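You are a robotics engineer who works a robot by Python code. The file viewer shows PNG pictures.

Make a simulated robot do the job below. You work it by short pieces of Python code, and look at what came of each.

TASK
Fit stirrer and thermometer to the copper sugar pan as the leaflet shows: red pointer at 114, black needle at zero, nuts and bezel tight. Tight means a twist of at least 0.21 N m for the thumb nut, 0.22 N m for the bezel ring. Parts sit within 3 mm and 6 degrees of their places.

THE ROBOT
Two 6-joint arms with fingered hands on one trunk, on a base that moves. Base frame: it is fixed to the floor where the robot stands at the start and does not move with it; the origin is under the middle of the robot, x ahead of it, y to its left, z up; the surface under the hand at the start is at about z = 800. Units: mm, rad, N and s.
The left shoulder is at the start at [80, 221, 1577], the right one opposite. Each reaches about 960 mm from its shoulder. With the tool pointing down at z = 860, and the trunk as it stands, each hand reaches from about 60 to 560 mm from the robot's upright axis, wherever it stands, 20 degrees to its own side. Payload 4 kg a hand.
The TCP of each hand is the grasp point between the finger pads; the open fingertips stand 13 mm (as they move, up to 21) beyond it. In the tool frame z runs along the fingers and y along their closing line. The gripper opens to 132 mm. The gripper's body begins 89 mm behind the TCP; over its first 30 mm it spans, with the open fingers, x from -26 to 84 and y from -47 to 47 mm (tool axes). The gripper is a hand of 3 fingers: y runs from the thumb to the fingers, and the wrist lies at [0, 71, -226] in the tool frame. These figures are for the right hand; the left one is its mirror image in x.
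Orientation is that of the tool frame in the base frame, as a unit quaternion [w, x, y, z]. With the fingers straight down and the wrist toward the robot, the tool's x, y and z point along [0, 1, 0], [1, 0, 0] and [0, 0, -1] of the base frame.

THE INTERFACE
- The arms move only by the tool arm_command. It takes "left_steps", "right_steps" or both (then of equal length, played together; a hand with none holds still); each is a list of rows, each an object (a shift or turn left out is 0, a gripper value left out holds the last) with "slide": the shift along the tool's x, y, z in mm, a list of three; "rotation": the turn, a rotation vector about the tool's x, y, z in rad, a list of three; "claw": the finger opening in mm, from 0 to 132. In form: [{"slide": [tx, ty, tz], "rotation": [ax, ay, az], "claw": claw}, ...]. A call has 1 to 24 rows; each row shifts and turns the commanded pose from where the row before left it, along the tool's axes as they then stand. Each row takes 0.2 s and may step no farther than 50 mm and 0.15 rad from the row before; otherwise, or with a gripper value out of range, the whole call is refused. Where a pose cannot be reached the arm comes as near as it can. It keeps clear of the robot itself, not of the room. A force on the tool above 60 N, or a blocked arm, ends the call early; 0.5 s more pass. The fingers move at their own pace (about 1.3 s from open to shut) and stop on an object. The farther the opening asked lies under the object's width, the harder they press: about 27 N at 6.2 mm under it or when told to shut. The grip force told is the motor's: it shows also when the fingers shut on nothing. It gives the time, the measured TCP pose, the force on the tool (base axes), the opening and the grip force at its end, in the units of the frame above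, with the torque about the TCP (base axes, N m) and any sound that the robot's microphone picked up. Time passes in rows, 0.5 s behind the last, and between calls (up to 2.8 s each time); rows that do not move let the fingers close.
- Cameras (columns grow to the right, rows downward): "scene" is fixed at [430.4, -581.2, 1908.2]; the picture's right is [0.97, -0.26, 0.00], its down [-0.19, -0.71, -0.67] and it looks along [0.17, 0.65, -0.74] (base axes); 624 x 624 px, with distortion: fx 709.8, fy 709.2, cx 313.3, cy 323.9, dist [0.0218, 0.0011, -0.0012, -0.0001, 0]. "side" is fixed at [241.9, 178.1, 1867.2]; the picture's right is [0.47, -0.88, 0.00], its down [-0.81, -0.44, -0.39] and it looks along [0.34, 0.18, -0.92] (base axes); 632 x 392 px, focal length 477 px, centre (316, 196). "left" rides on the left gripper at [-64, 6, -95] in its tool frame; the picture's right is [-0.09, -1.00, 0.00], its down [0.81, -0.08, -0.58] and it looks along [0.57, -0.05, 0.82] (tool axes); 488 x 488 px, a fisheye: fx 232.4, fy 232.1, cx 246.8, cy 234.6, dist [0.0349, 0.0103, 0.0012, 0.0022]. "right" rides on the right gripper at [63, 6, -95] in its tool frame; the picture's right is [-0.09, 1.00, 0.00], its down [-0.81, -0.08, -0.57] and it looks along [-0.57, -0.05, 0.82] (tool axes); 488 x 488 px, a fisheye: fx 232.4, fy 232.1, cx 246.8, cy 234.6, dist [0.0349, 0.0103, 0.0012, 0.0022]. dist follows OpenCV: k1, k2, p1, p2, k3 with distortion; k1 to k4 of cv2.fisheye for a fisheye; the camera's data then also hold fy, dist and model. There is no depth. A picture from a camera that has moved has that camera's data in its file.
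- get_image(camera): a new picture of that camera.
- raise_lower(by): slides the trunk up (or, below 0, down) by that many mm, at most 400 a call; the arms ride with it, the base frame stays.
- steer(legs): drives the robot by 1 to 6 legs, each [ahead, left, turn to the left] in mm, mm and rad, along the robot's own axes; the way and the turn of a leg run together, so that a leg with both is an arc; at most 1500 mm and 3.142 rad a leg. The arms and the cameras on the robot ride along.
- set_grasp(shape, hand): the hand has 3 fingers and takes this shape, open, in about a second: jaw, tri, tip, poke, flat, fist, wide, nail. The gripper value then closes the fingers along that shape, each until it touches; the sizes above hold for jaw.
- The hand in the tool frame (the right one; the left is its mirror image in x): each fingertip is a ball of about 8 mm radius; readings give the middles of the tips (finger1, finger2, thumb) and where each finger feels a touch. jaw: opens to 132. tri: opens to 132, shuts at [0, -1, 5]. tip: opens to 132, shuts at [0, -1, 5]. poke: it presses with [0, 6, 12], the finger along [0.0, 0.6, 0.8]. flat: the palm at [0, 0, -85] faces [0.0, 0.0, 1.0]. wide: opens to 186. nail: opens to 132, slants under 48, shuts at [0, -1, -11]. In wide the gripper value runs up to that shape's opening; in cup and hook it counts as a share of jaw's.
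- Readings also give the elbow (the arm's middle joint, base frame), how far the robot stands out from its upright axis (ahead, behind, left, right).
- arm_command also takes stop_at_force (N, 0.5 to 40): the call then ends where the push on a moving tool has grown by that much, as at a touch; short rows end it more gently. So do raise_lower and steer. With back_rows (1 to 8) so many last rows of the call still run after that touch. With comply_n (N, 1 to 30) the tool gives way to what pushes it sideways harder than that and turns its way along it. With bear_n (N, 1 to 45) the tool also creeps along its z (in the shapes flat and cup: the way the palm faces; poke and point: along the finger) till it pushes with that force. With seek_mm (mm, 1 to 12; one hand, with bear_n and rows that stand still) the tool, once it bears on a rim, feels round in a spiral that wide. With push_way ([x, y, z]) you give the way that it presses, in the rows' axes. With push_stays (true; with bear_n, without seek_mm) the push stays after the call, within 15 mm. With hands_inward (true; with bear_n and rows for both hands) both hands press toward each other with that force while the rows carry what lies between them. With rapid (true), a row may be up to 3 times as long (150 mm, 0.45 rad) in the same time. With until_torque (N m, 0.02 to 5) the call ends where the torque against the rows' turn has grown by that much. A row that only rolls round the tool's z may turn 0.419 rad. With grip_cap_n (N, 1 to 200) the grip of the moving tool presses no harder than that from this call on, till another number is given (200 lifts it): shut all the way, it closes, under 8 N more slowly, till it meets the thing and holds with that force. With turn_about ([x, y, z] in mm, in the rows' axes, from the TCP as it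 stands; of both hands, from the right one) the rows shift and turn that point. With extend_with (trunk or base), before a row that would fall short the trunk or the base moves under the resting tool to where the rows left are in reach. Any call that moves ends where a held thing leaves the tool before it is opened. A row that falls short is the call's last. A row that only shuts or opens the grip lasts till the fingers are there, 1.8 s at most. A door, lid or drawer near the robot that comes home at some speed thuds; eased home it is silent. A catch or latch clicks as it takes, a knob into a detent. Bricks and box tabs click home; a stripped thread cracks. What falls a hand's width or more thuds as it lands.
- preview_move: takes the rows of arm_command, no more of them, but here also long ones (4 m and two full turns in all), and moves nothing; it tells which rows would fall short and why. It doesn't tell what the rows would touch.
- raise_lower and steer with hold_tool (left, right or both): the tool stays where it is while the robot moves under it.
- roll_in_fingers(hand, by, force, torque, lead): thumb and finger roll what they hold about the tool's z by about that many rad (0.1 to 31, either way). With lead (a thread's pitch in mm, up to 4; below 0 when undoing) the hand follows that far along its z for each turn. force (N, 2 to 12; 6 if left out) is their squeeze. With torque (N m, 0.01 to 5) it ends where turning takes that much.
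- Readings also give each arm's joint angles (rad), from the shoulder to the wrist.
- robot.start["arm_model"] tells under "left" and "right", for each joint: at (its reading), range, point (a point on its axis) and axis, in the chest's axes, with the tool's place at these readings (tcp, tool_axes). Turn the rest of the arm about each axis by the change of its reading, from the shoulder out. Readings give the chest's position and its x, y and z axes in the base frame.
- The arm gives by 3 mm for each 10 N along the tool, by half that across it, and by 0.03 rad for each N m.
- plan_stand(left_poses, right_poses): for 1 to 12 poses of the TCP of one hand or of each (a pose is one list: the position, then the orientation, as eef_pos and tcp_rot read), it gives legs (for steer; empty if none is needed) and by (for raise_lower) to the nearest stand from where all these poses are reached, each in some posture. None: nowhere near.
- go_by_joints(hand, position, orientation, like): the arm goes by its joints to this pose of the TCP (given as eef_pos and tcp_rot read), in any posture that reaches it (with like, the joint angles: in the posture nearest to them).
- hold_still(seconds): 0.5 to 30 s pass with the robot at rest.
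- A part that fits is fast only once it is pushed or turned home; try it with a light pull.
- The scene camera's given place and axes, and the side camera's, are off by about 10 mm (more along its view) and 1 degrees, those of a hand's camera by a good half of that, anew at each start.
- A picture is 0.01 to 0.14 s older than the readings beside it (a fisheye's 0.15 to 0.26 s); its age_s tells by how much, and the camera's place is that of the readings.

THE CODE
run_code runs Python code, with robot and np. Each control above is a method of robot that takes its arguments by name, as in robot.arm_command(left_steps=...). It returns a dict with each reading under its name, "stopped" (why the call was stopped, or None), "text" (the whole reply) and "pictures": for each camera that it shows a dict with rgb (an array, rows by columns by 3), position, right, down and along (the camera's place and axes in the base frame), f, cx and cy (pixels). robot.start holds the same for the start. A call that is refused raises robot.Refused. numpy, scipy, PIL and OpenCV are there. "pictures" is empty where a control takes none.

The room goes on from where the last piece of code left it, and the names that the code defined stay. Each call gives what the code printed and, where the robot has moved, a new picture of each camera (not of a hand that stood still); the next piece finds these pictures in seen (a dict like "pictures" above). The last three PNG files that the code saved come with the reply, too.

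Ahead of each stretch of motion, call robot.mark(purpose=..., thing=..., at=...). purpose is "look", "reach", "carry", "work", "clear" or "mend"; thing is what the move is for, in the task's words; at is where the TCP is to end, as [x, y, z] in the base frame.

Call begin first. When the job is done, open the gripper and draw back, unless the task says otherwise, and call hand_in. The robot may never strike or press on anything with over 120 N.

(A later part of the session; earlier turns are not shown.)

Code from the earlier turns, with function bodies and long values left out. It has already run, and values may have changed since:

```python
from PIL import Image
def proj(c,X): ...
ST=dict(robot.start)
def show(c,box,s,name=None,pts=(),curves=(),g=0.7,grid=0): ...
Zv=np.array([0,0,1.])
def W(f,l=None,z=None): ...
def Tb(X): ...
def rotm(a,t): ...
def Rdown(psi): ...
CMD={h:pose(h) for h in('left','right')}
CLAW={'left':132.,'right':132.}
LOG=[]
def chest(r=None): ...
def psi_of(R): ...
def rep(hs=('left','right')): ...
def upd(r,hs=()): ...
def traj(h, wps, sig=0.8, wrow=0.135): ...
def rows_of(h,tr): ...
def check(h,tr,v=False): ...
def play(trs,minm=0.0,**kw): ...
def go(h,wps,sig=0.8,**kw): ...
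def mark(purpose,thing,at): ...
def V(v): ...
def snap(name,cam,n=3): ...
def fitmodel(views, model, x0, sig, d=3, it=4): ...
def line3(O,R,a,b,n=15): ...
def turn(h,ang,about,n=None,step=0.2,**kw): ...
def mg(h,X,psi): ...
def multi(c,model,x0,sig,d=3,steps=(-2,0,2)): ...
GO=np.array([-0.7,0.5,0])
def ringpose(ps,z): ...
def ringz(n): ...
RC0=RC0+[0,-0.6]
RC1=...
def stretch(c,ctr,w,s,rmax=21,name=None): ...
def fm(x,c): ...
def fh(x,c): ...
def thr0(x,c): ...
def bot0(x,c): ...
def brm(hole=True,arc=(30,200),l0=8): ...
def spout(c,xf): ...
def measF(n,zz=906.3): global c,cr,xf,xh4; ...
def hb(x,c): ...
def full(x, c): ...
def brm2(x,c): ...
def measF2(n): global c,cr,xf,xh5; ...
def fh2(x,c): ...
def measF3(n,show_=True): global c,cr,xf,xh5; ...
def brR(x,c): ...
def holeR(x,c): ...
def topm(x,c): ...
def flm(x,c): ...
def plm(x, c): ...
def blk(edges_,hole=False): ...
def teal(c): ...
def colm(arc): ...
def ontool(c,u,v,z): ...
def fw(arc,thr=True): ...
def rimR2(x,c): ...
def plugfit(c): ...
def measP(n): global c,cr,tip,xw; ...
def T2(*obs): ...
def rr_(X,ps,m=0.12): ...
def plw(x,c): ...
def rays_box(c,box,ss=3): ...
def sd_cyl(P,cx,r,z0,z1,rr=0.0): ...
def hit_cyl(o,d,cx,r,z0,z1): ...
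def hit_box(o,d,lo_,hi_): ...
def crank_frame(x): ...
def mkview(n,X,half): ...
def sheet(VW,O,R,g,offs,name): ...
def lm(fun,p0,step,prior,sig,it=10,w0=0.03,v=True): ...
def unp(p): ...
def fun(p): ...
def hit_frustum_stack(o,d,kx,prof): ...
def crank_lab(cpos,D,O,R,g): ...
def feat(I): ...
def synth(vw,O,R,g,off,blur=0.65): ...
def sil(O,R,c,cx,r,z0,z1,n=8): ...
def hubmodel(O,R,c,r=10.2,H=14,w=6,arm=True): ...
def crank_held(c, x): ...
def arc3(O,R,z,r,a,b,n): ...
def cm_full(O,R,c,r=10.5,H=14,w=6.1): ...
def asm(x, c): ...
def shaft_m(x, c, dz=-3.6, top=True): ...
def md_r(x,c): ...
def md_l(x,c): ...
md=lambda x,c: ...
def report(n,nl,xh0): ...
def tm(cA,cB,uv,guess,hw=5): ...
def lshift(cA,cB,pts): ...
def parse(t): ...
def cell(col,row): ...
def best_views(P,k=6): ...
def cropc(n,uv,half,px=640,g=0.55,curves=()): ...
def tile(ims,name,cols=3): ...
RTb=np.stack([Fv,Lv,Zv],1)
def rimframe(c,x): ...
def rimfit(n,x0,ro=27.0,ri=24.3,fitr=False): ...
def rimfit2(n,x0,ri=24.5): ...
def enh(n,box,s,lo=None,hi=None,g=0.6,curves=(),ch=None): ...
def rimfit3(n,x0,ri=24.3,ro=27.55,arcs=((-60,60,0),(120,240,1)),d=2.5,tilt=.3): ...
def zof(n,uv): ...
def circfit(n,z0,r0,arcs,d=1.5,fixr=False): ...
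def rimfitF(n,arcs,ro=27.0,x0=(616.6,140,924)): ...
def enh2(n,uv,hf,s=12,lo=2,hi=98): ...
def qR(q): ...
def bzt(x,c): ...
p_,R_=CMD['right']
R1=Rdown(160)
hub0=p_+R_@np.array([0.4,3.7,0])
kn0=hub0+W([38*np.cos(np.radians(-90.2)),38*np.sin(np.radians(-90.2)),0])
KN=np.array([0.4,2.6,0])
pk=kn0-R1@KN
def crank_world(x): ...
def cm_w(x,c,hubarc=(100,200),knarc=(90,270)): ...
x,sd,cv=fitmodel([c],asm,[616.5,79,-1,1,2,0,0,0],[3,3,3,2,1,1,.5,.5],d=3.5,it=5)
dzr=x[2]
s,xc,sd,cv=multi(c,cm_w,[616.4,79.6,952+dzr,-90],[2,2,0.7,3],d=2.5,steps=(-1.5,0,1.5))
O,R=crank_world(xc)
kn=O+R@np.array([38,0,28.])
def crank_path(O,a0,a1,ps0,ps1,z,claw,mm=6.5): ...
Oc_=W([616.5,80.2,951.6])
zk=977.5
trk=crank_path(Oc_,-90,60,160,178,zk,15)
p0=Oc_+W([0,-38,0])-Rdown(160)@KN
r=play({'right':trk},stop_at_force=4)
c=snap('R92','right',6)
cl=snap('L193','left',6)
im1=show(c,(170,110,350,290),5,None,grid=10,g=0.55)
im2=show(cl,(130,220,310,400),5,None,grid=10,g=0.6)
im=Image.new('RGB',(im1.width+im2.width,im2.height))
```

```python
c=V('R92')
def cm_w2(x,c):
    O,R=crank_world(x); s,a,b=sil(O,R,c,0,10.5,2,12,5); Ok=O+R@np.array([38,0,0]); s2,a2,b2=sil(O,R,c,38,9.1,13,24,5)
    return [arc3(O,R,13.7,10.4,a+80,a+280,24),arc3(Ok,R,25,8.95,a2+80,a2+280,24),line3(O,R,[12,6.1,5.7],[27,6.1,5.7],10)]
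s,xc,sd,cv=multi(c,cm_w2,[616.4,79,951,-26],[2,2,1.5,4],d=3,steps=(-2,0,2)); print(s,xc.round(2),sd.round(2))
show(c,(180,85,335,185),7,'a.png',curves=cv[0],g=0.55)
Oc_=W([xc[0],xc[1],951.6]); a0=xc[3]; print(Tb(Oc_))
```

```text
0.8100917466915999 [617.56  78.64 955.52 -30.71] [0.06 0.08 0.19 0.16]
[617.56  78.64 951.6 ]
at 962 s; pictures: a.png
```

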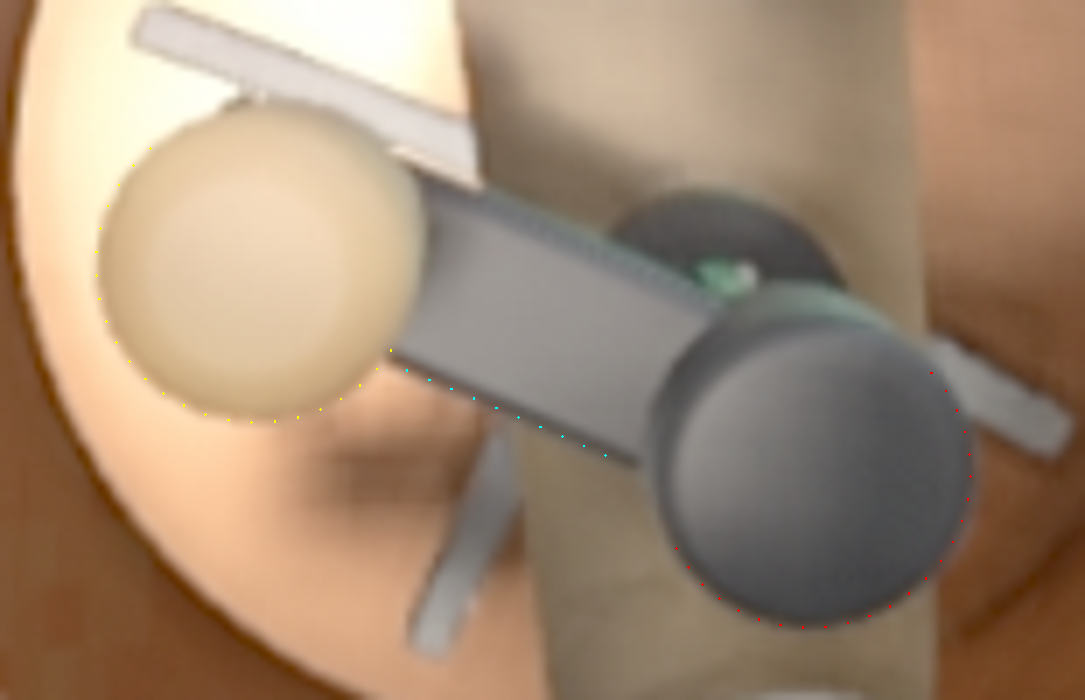

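```python
def asm2(x,c):
    O=W([x[0],x[1],x[2]]); B=RTb@rotm(np.array([0,0,1.]),np.radians(x[3]))
    return [line3(O,B,(-22,-30,905.3),(-22,-8,905.3),10),line3(O,B,(22,-35,905.3),(22,-22,905.3),8),line3(O,B,(22,10,905.3),(22,30,905.3),10),line3(O,B,(-22,20,905.3),(-22,40,905.3),10),
            arc3(O,B,905.3,13,-150,-50,14),arc3(O+B@np.array([x[4],63+x[5],0]),B,924.3,27,-120,50,30),arc3(O+B@np.array([x[6],-62+x[7],0]),B,938.8,24.25,0,180,30)]
x,sd,cv=fitmodel([c],asm2,[617,78,0,0.8,0,0,0,0],[3,3,4,2,1,1,1,1],d=4,it=6); print(x.round(2),sd.round(2))
show(c,(180,0,360,250),4,'a.png',curves=cv[0],g=0.55)
for z in (951.5,953.5,955.5):
    def m(x,c):
        O,R=crank_frame(np.r_[x[0],x[1],z,x[2],0,0]); s,a,b=sil(O,R,c,0,10.5,2,12,5); Ok=O+R@np.array([x[3],0,0]); s2,a2,b2=sil(O,R,c,x[3],9.1,13,24,5)
        return [arc3(O,R,13.7,x[4],a+80,a+280,24),arc3(Ok,R,25,x[5],a2+80,a2+280,24)]
    x_,sd,cv=fitmodel([c],m,[617.5,78.6,-30.7,38,10.5,9],[3,3,3,3,1,1],d=3,it=5); print(z,x_.round(2))
```

```text
[615.83  78.47  -0.19   1.07  -0.27  -0.49   0.25  -2.54] [0.1  0.17 0.42 0.18 0.26 0.26 0.23 0.2 ]
951.5 [616.96  79.43 -30.13  39.22  11.13   9.28]
953.5 [617.31  78.85 -30.18  38.51  10.92   9.07]
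955.5 [617.68  78.26 -30.24  37.75  10.72   8.89]
at 962 s; pictures: a.png
```

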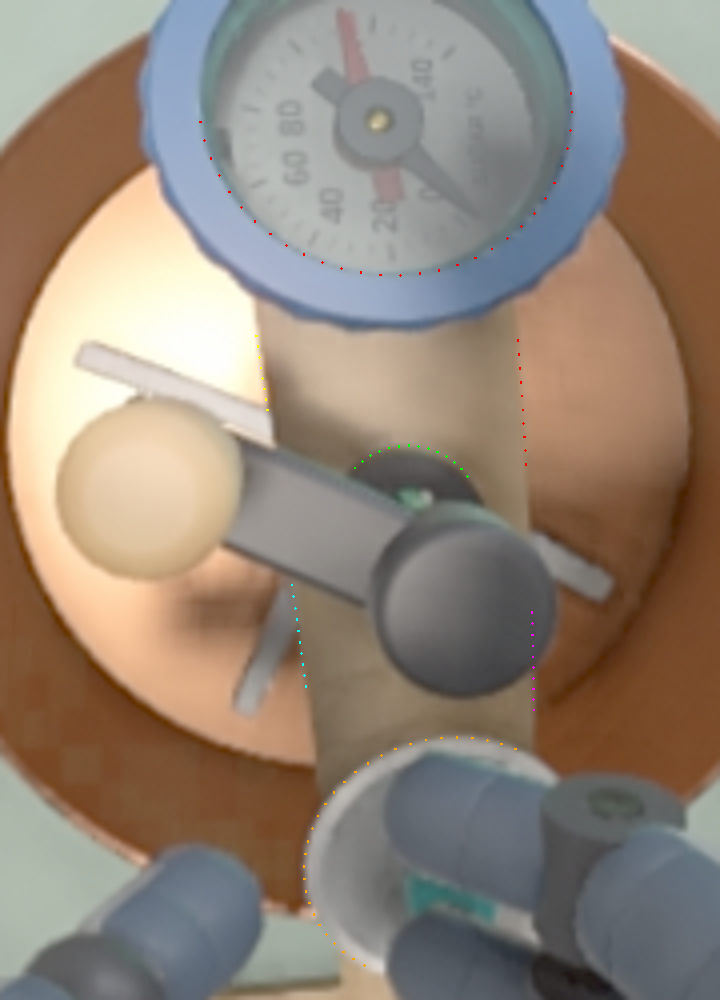

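```python
def crank_path(O,a0,a1,ps0,ps1,z,claw,mm=5.0,rad=38.5):
    n=int(np.ceil(abs(np.radians(a1-a0))*rad/mm)); t=np.linspace(0,1,n+3)[1:]; t=0.7*t+0.3*(0.5-0.5*np.cos(np.pi*t)); out=[]
    for u in t:
        a=np.radians(a0+(a1-a0)*u); R=Rdown(ps0+(ps1-ps0)*u); p=O+W([rad*np.cos(a),rad*np.sin(a),0])-R@KN; p[2]=z; out.append((p,R,claw))
    return out
Oc_=W([616.8,79.5,951.6]); a0=-30.2; R1=Rdown(160)
p0=Oc_+W([38.5*np.cos(np.radians(a0)),38.5*np.sin(np.radians(a0)),0])-R1@KN; p0[2]=zk
p_,R_=CMD['right']
mark('mend','crank',p0)
r=go('right',[(np.r_[p_[:2]*0.8+p0[:2]*0.2,1001],Rdown(174),14,22),(np.r_[p0[:2],1001],R1,14,26),(p0,R1,7,22)],sig=0.6)
c=snap('R93','right',4); show(c,(190,140,330,280),5,'a.png',grid=10,g=0.55)
s,xc,sd,cv=multi(c,lambda x,c:cm_w(x,c)[1:],[616.8,79.5,952.5,-30.2],[2,2,0.5,.1],d=3,steps=(-2,0,2)); O,R=crank_world(xc); kn=O+R@np.array([38,0,21.]); print(s,xc.round(2),'knob in tool',((kn-c['tool'][0])@c['tool'][1]).round(2))
```

```text
right T [651.5  61.  977.2] psi 160.1 tilt 0.3 d_cmd [-1.2  1.4 -0.3] 0.3 deg F [ 0.7 -0.2  0. ] Tq [-0.01  0.   -0.01] gap 21.0 grip 0.1
0.6036415782803021 [619.49  81.51 952.85 -30.2 ] knob in tool [-2.5   1.25  3.65]
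at 964 s; pictures: scene, right, side, a.png
```

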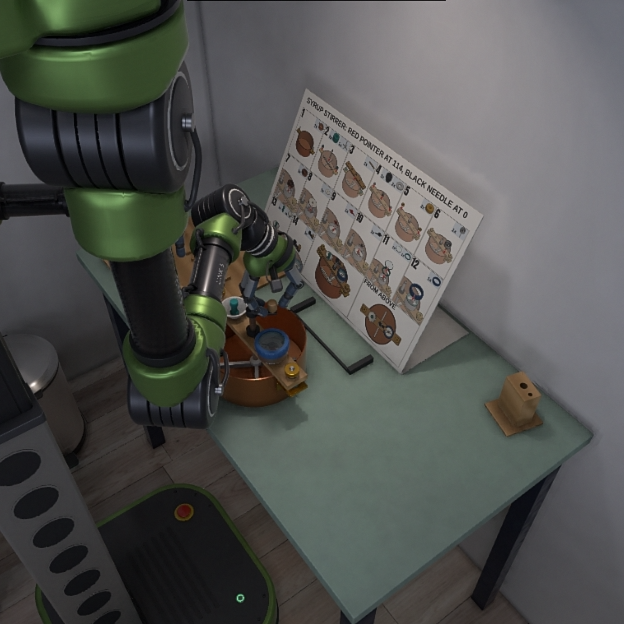

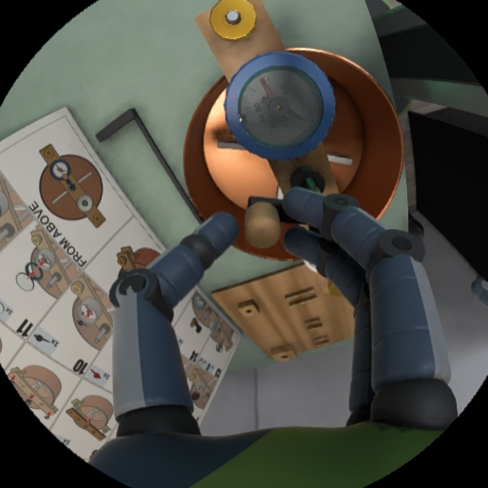

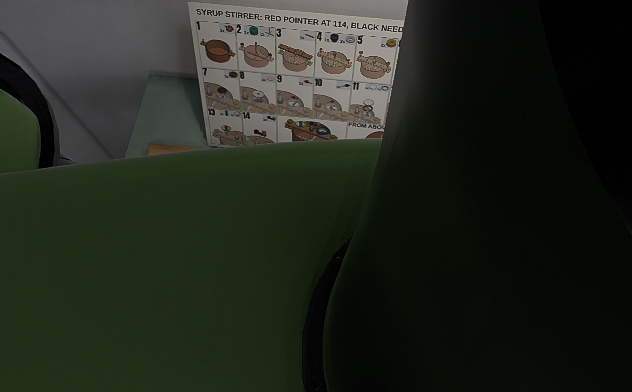

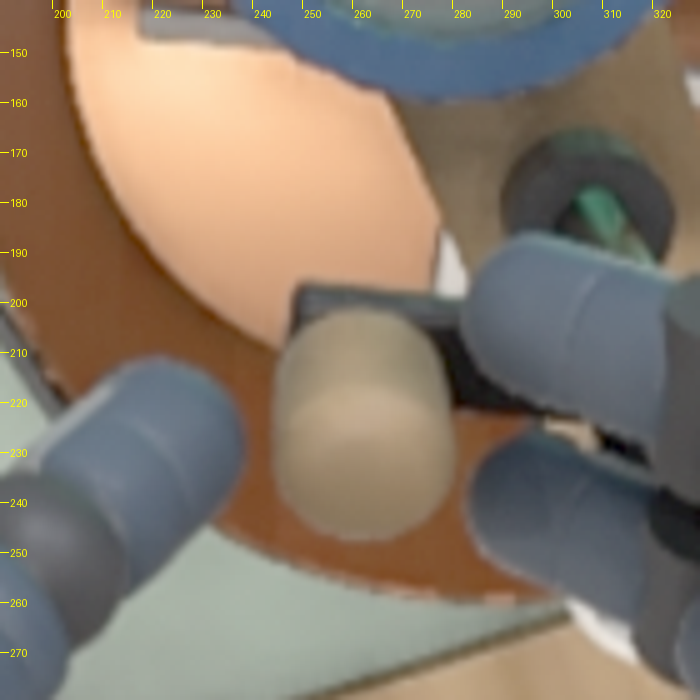

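```python
Oc_=W([618.0,79.8,951.6])
p1=Oc_+W([38.5*np.cos(np.radians(-29)),38.5*np.sin(np.radians(-29)),0])-R1@KN; p1[2]=zk
rows=rows_of('right',[(p1,R1,18)])+[{'claw':0},{}]
r=upd(robot.arm_command(right_steps=rows,grip_cap_n=4)); CMD['right']=(p1,R1); CLAW['right']=0; rep(('right',)); print(r.get('right_touch'))
trk=crank_path(Oc_,-29,62,160,195,zk,0); print(check('right',trk))
mark('mend','crank',trk[-1][0])
r=play({'right':trk},stop_at_force=4); print(r['stopped'],r.get('right_touch'))
c=snap('R94','right',4); show(c,(150,60,390,300),4,'a.png',grid=10,g=0.55)
```

```text
right T [652.2  62.8 976.9] psi 160.3 tilt 0.3 d_cmd [-2.   2.2 -0.6] 0.4 deg F [-1.1  0.1 -0.2] Tq [ 0.02 -0.01  0.02] gap 9.9 grip 3.0
[[7.5, 8.5, 6.1], [-4.3, 4.9, 6.2], [1.7, -8.3, 4.4]]
0.580317816850263
STOPPED: stopped in row 11 (right hand): the force on the tool changed by as much as was asked; the commanded pose now lies on the row's line, as far along as the tool got
right T [654.4  98.9 978.5] psi -178.0 tilt 0.5 d_cmd [0. 0. 0.] 0.0 deg F [-0.5 -0.7  0.9] Tq [ 0.01 -0.    0.03] gap 9.9 grip 4.2
stopped in row 11 (right hand): the force on the tool changed by as much as was asked; the commanded pose now lies on the row's line, as far along as the tool got [[7.9, 8.4, 5.4], [-6.3, 5.4, 4.6], [1.3, -7.6, 3.6]]
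at 968 s; pictures: scene, right, side, a.png
```

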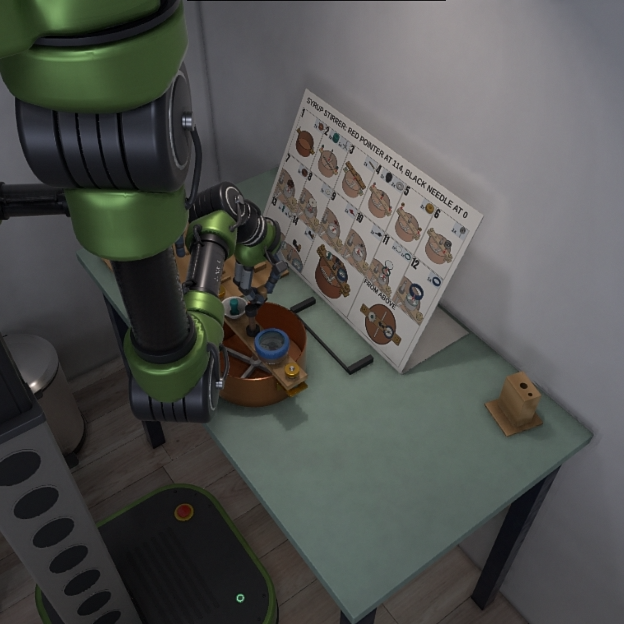

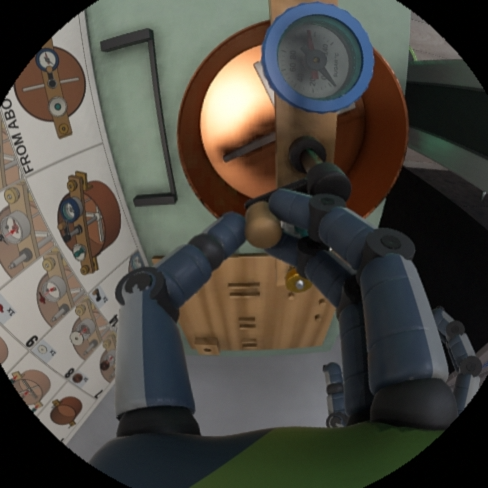

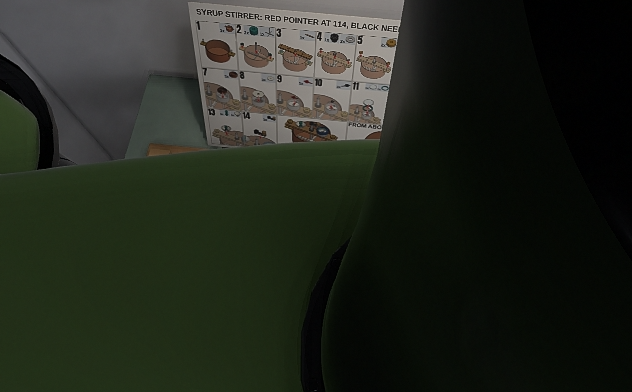

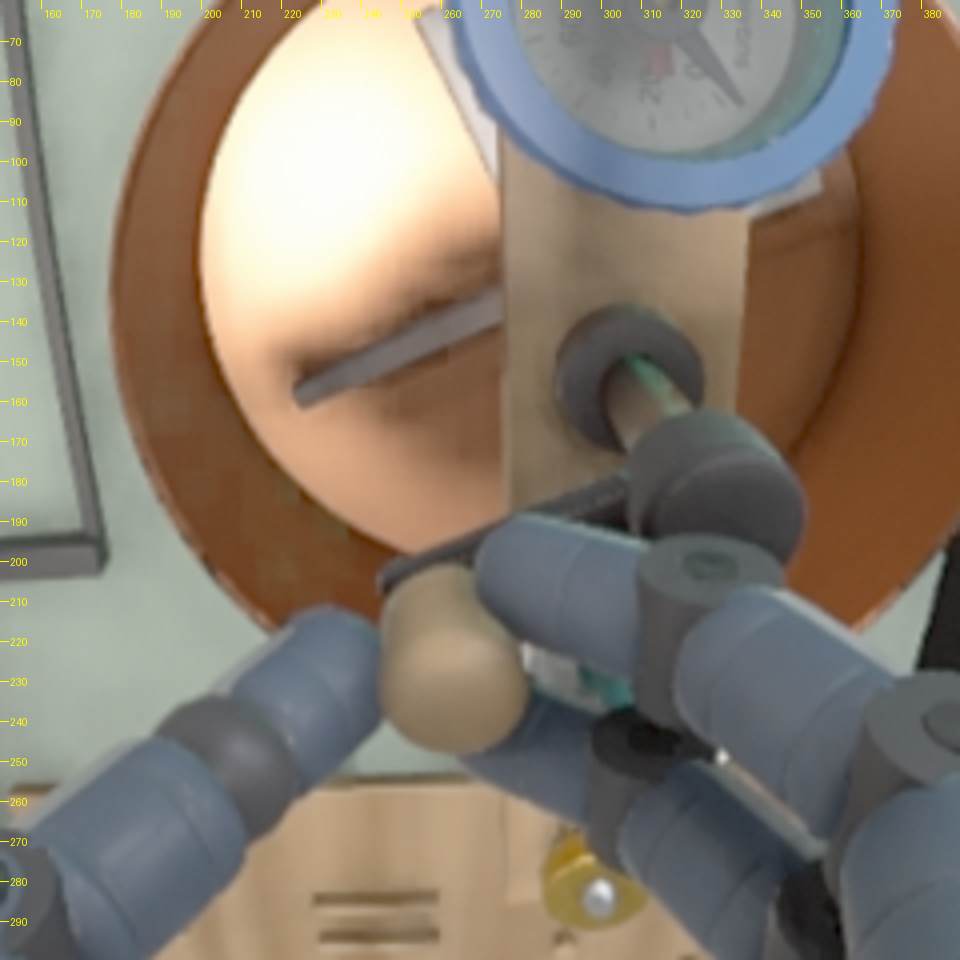

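```python
c=V('R94')
def hb_(x,c):
    O,R=crank_frame(np.r_[x[0],x[1],x[2],28,0,0]); s,a,b=sil(O,R,c,0,10.6,2,12,5)
    return [arc3(O,R,0.4,10.6,a-60,a+85,16),arc3(O,R,14,10.1,a-70,a+70,14),arc3(O,R,13.7,10.6,a-150,a-90,8)]+s
s,xh_,sd,cv=multi(c,hb_,[618,80,953.5],[3,3,0.7],d=3,steps=(-2,0,2)); print(s,xh_.round(2))
pT,RT_=c['tool']; hubt=(W(xh_)-pT)@RT_; print('hub in tool',hubt.round(2),'radius to knob',np.hypot(hubt[0]-1.0,hubt[1]-1.0))
show(c,(280,140,370,220),8,'a.png',curves=cv[0],g=0.55)
pc,Rc=chest(); print([round(mg('right',(640,110,978),p)[0],2) for p in (200,205,210,215)])
```

```text
0.41131437758487227 [616.67  82.01 954.4 ]
hub in tool [15.43 38.46 23.88] radius to knob 40.14116343341038
[np.float64(0.46), np.float64(0.35), np.float64(0.23), np.float64(0.11)]
at 968 s; pictures: a.png
```

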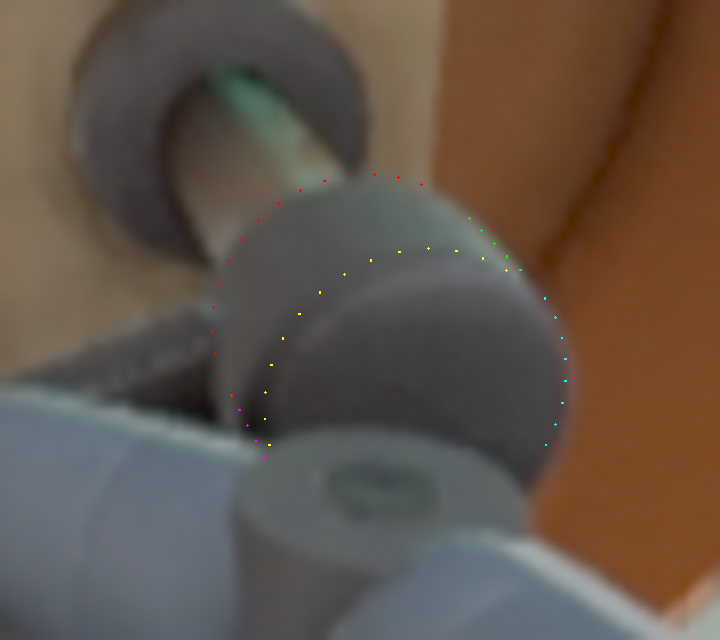

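```python
r=turn('right',-np.radians(24),(15.4,37.9,0),n=5,stop_at_force=4.5); print(r['stopped'])
c=snap('R95','right',4); cl=snap('L194','left',4)
im1=show(c,(150,20,400,300),3.4,None,grid=20,g=0.55); im2=show(cl,(130,200,340,420),4.3,None,grid=20,g=0.6)
im=Image.new('RGB',(im1.width+im2.width,im1.height)); im.paste(im1,(0,0)); im.paste(im2,(im1.width,0)); im.save('a.png')
```

```text
right T [645.4 111.4 977.3] psi -154.1 tilt 1.0 d_cmd [ 1.1 -1.2 -1.1] 0.5 deg F [ 0.  -1.8 -0.8] Tq [-0.03  0.03  0.06] gap 10.2 grip 3.8
[[12.3, 12.9, 4.6], [-12.0, 8.5, 4.3], [0.2, -15.1, 3.1]] [[8.3, 7.9, 4.8], [-5.7, 5.3, 4.4], [1.6, -6.8, 4.4]]
None
at 970 s; pictures: scene, right, side, a.png
```

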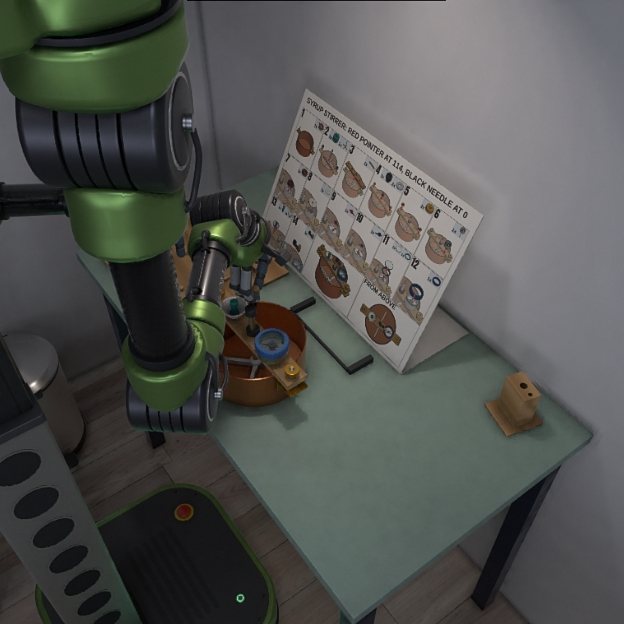

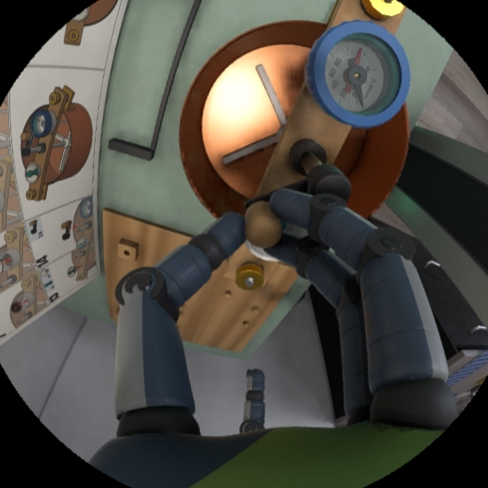

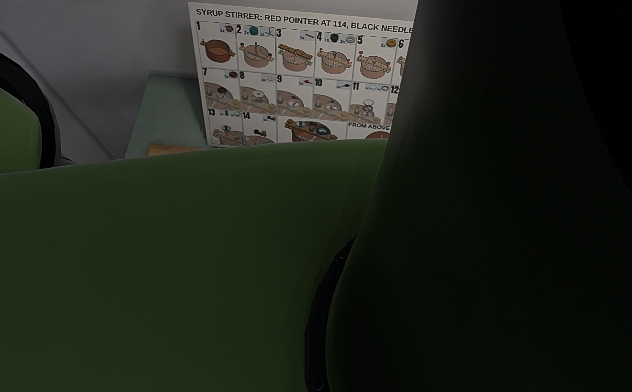

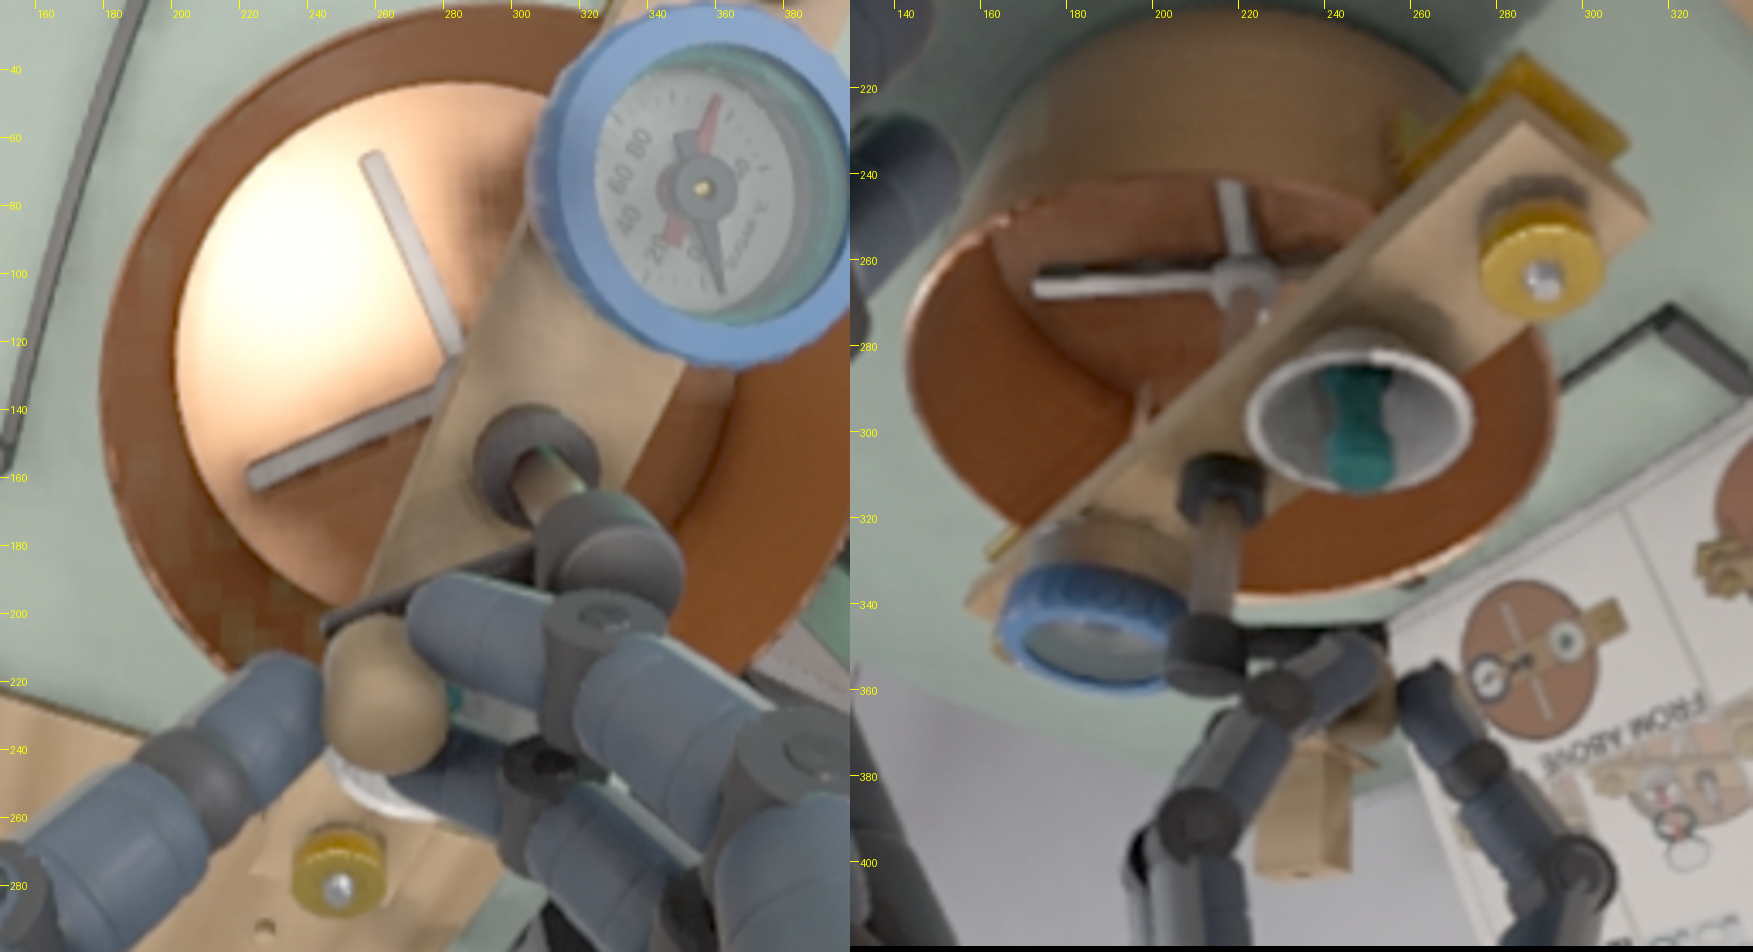

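```python
print(RC0,RC1,GO,Tb(V('R_154')['tool'][0]),psi_of(V('R_154')['tool'][1]),Tb(V('L156')['tool'][0]))
KNOB_BACK=(CMD['right'][0].copy(),CMD['right'][1].copy())
pobs,Robs=V('R_154')['tool']
mark('mend','bezel ring',W([617.5,14.5,940]))
r=upd(robot.arm_command(right_steps=[{'claw':18}])); CLAW['right']=18; print(r.get('right_touch'))
p_,R_=CMD['right']
trR=traj('right',[(p_+Zv*26,R_,9,18),(W([648,60,1015]),Rdown(197),30,18),(pobs,Robs,45,18)],0.7)
trL=traj('left',[(W([556,150,1004]),Rdown(196),35,85),(W([600,45,1000]),Rdown(165),35,72),(ringpose(150,975)[0],Rdown(150),14,72)],0.7)
trL=[(CMD['left'][0],CMD['left'][1],CLAW['left'])]*5+trL
n=max(len(trL),len(trR))
for i in range(n):
    a_=trL[min(i,len(trL)-1)]; b_=trR[min(i,len(trR)-1)]
    wl=a_[0]+a_[1]@np.array([0,71,-226.]); wr_=b_[0]+b_[1]@np.array([0,71,-226.]); print(i,Tb(a_[0]).round(0),Tb(b_[0]).round(0),round(np.linalg.norm(a_[0]-b_[0])),round(np.linalg.norm(wl-wr_)))
print(check('left',trL),check('right',trR))
```

```text
[617.9  15.2] [617.56  13.83] [-0.7  0.5  0. ] [ 650.  -150.  1012.2] 178.0 [619.84  16.29 937.9 ]
None
0 [535. 238. 986.] [644. 113. 980.] 167 152
1 [535. 238. 986.] [644. 113. 986.] 166 152
2 [535. 238. 986.] [644. 112. 994.] 167 153
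3 [535. 238. 986.] [ 645.  107. 1002.] 172 157
4 [535. 238. 986.] [ 646.   87. 1009.] 188 170
5 [537. 231. 988.] [ 648.   56. 1013.] 209 187
6 [542. 208. 993.] [ 648.   17. 1014.] 220 200
7 [550. 175. 999.] [ 649.  -27. 1014.] 225 210
8 [ 559.  144. 1003.] [ 649.  -70. 1013.] 233 222
9 [ 570.  117. 1003.] [ 650. -112. 1013.] 243 237
10 [ 581.   91. 1002.] [ 650. -141. 1012.] 242 242
11 [ 592.   65. 1000.] [ 650. -150. 1012.] 223 231
12 [601.  45. 997.] [ 650. -150. 1012.] 201 217
13 [607.  32. 990.] [ 650. -150. 1012.] 188 210
14 [613.  22. 982.] [ 650. -150. 1012.] 179 205
15 [616.  15. 977.] [ 650. -150. 1012.] 172 202
16 [618.  13. 975.] [ 650. -150. 1012.] 170 201
0.20703417352215148 0.06389214904443818
at 971 s; pictures: scene, right, side
```

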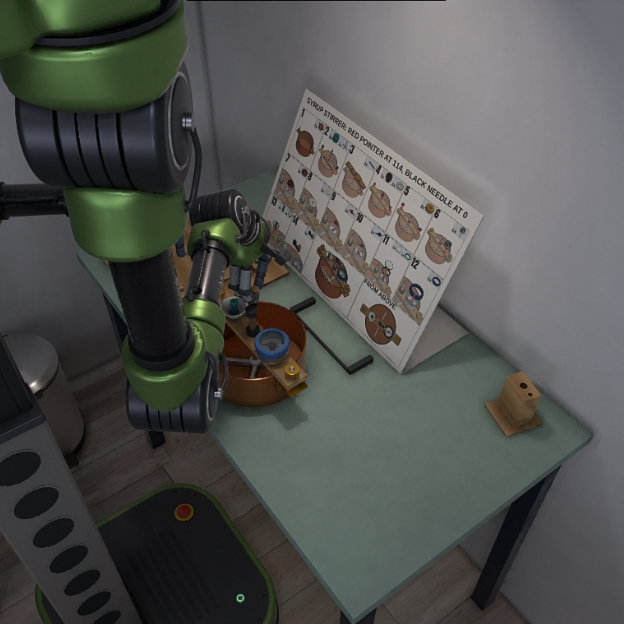

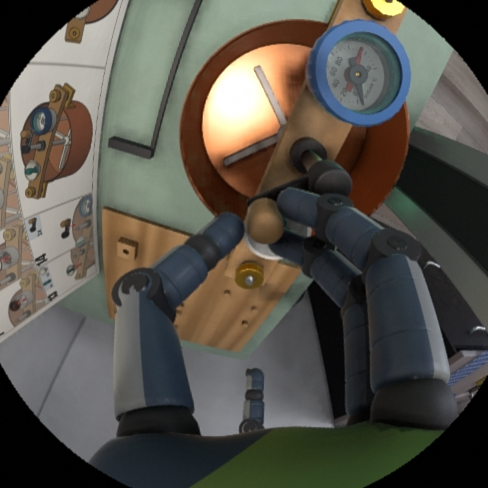

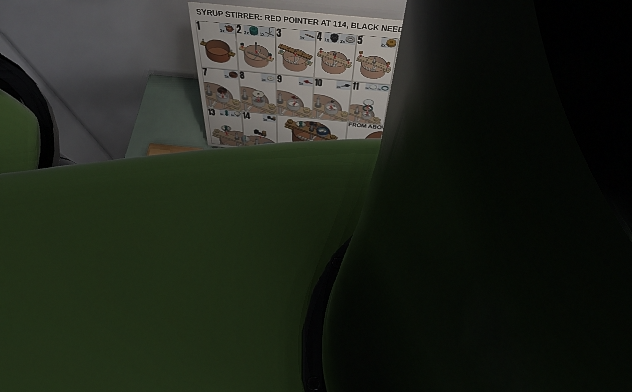

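```python
trR=traj('right',[(p_+Zv*26,R_,9,18),(W([648,60,1015]),Rdown(192),30,18),(pobs,Robs,45,18)],0.7)
print([round(check('right',[t]),2) for t in trR])
r=play({'left':trL,'right':trR},minm=0.05); print(r['stopped'])
c=snap('L195','left',8); cr=snap('R96','right',8)
def bzw(x,c):
    O=W(x[:3]); s,a,b=sil(O,RTb,c,0,31,0,1); return [arc3(O,RTb,0,24.25,a-80,a+80,30),arc3(O,RTb,0,24.25,a+110,a+250,24),arc3(O,RTb,-0.5,31.2,a+115,a+245,24)]
s,xz,sd,cv=multi(c,bzw,[617.5,14,939],[2,2,2],d=3); print(s,xz.round(2),sd.round(2))
u,v=proj(cr,W([617,17,935])[None])[0]
i1=show(c,(150,100,350,300),4.7,curves=cv[0],g=0.6); i2=show(cr,(u-55,v-55,u+55,v+55),8.5,g=0.6)
im=Image.new('RGB',(i1.width+i2.width,i1.height)); im.paste(i1,(0,0)); im.paste(i2,(i1.width,0)); im.save('a.png')
for n in ('R_148','R_155','R73','R96'):
    try: ringz(n)
    except Exception as e: print(n,e)
```

```text
[np.float64(0.33), np.float64(0.32), np.float64(0.31), np.float64(0.33), np.float64(0.38), np.float64(0.43), np.float64(0.42), np.float64(0.36), np.float64(0.28), np.float64(0.18), np.float64(0.09), np.float64(0.06)]
left T [616.6  11.9 978. ] psi 149.4 tilt 0.2 d_cmd [-1.1 -1.1  3. ] 0.6 deg F [-0.6  0.2  0.2] Tq [-0.03  0.    0.  ] gap 72.4 grip 0.0
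right T [ 647.4 -151.5 1011.5] psi 178.0 tilt 0.3 d_cmd [-2.6 -1.5 -0.7] 0.3 deg F [0.1 0.9 0.3] Tq [ 0.04 -0.01 -0.01] gap 17.8 grip 0.1
None
0.6835955781380348 [621.01  15.96 935.24] [0.08 0.12 0.23]
R_148 near lower edge 929.13  far top edge 941.73
R_155 near lower edge 923.12  far top edge 937.98
R73 near lower edge 923.30  far top edge 938.56
R96 near lower edge 924.38  far top edge 938.11
at 975 s; pictures: scene, right, left, side, a.png
```

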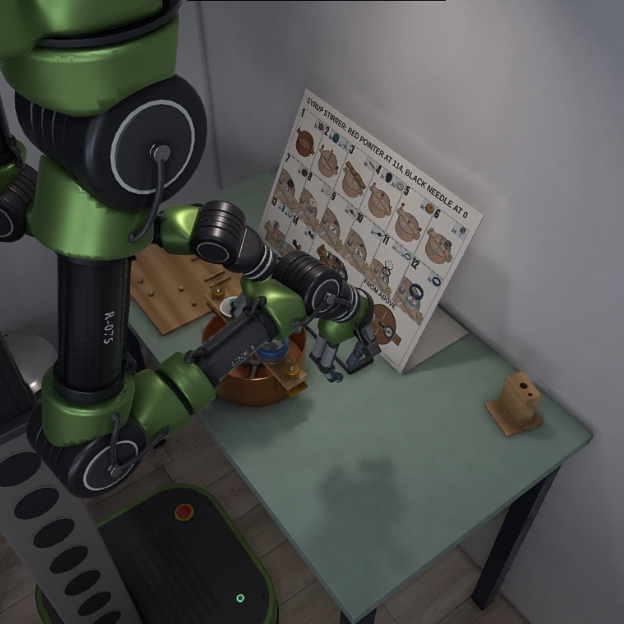

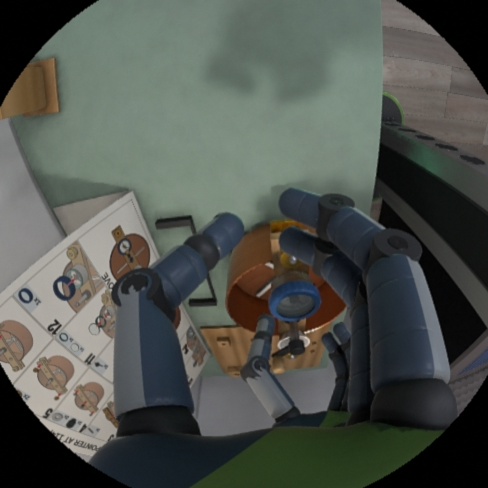

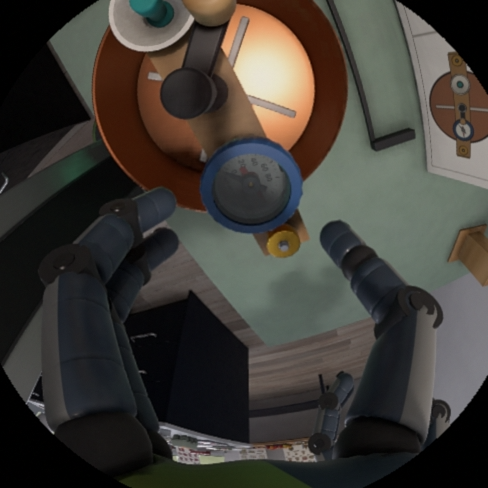

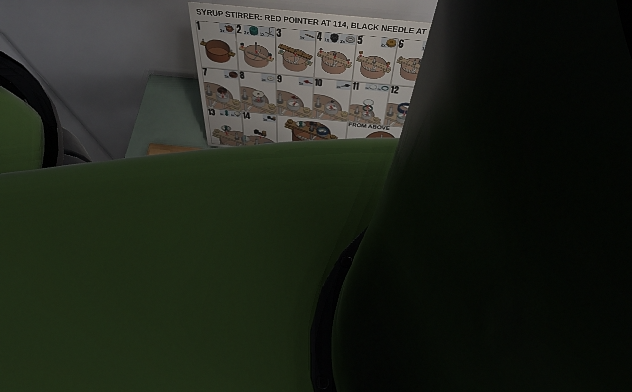

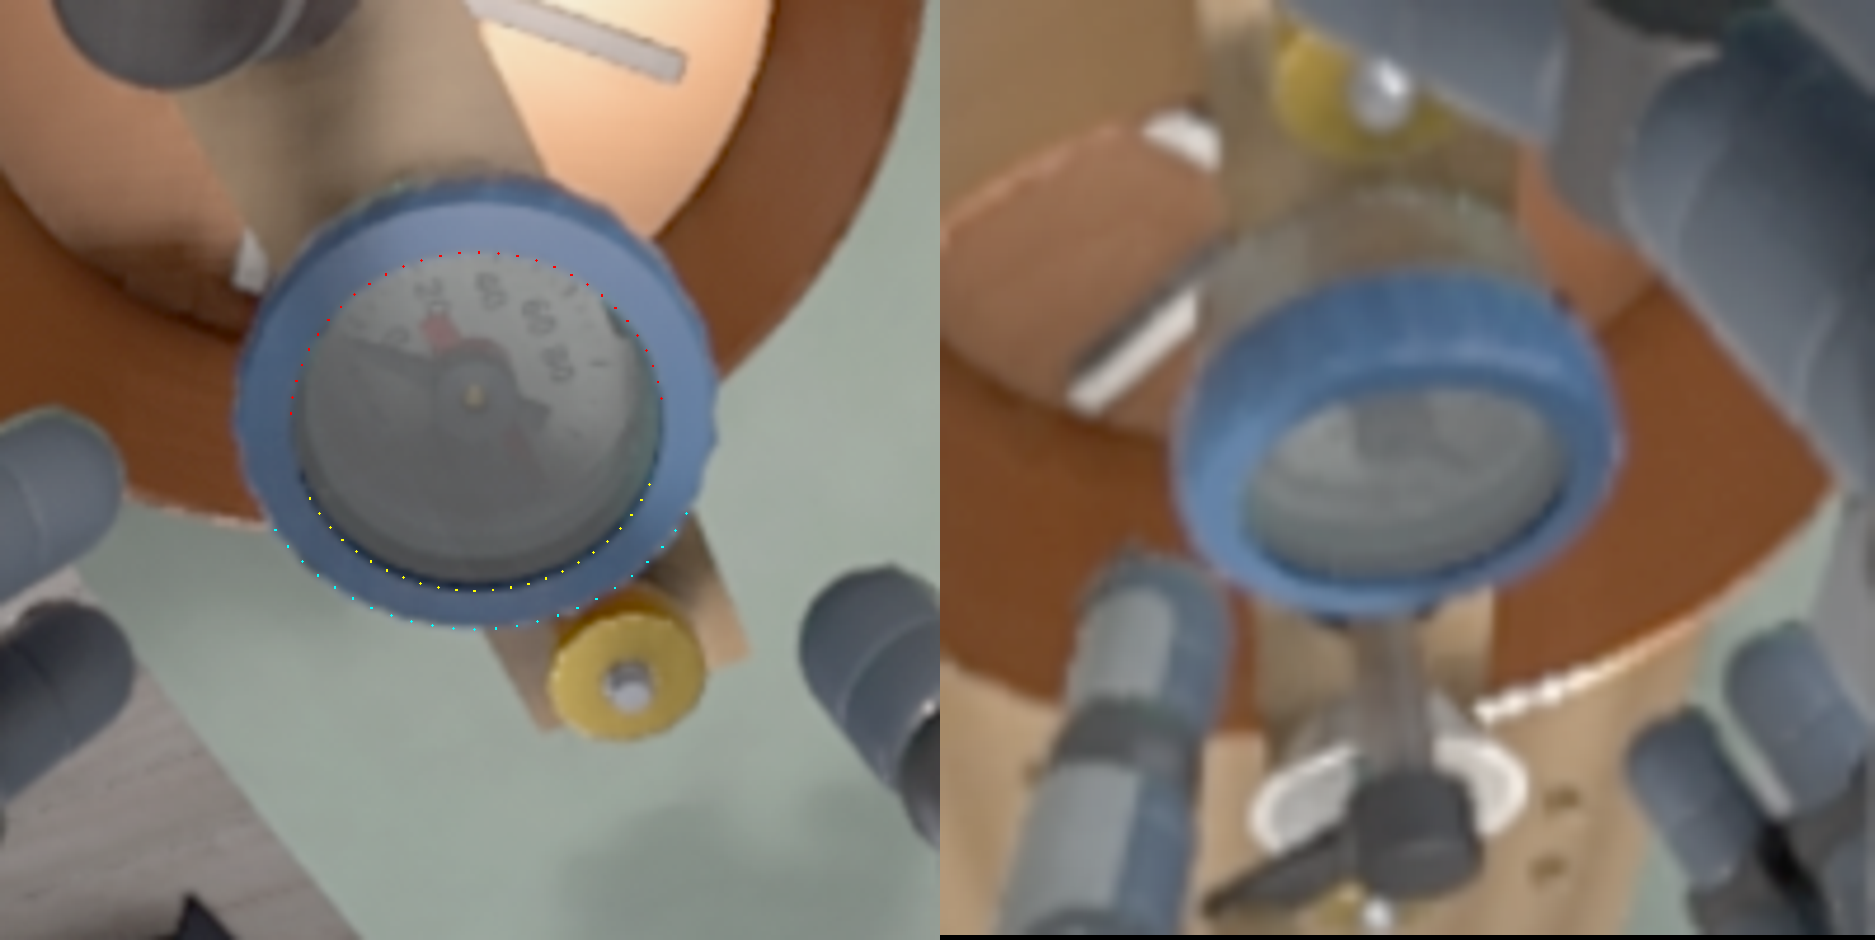

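```python
def bz_tool(n,x0=None,steps=(-2,0,2)):
    c=V(n); pT,RT_=c['tool']
    if x0 is None: x0=Tb(pT+RT_@np.array([-0.5,0.5,-1.]))
    s,x,sd,cv=multi(c,bzw,x0,[2,2,2],d=3,steps=steps); t=(W(x)-pT)@RT_; print(n,round(s,2),'world',x.round(2),'tool',t.round(2)); return x,t
for n in ('L149','L152','L153','L155','L156'): x_,tb=bz_tool(n)
print([ (LOG[i]['left_touch']) for i in (330,341)])
pg=W(xz)-Rdown(150)@np.array([-0.6,0.3,-1.6]); print(Tb(pg))
```

```text
L149 0.69 world [618.4   15.94 941.66] tool [-0.96 -0.11 -0.36]
L152 0.69 world [617.1   13.22 941.18] tool [ 0.14  0.47 -0.48]
L153 0.74 world [618.12  13.73 940.26] tool [-1.18  0.18 -0.76]
L155 0.66 world [619.08  15.66 938.91] tool [ 0.92  0.35 -1.01]
L156 0.68 world [619.1   15.7  938.95] tool [ 0.88  0.35 -1.05]
[[[-9.8, 30.3, 5.3], [9.1, 31.7, 4.8], [1.3, -30.2, 3.9]], [[-10.3, 29.6, 5.2], [9.5, 29.5, 4.9], [0.8, -29.2, 3.7]]]
[620.97  15.29 933.64]
at 975 s; pictures: none, as the robot has not moved
```

```python
GB=np.array([0.5,0.35,-1.0]); pg=W(xz)-Rdown(150)@GB
r=go('left',[(pg+Zv*18,None,12,70),(pg+Zv*1.5,None,6,68)],sig=0.6)
c=snap('L196','left',6); xz,tb=bz_tool('L196'); print(ST['left_fingertips'])
show(c,(140,130,360,320),4.5,'a.png',g=0.6)
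```

```text
left T [620.3  15.1 939.2] psi 149.4 tilt 0.2 d_cmd [-1.2 -1.1  3.5] 0.6 deg F [-0.5  0.4  0.5] Tq [-0.    0.02 -0.02] gap 68.2 grip 0.0
L196 0.71 world [620.62  15.39 934.19] tool [1.19 0.4  1.55]
[[-11.6, 42.2, 5.4], [12.1, 41.8, 5.2], [0.6, -42.5, 3.7]]
at 977 s; pictures: scene, left, side, a.png
```

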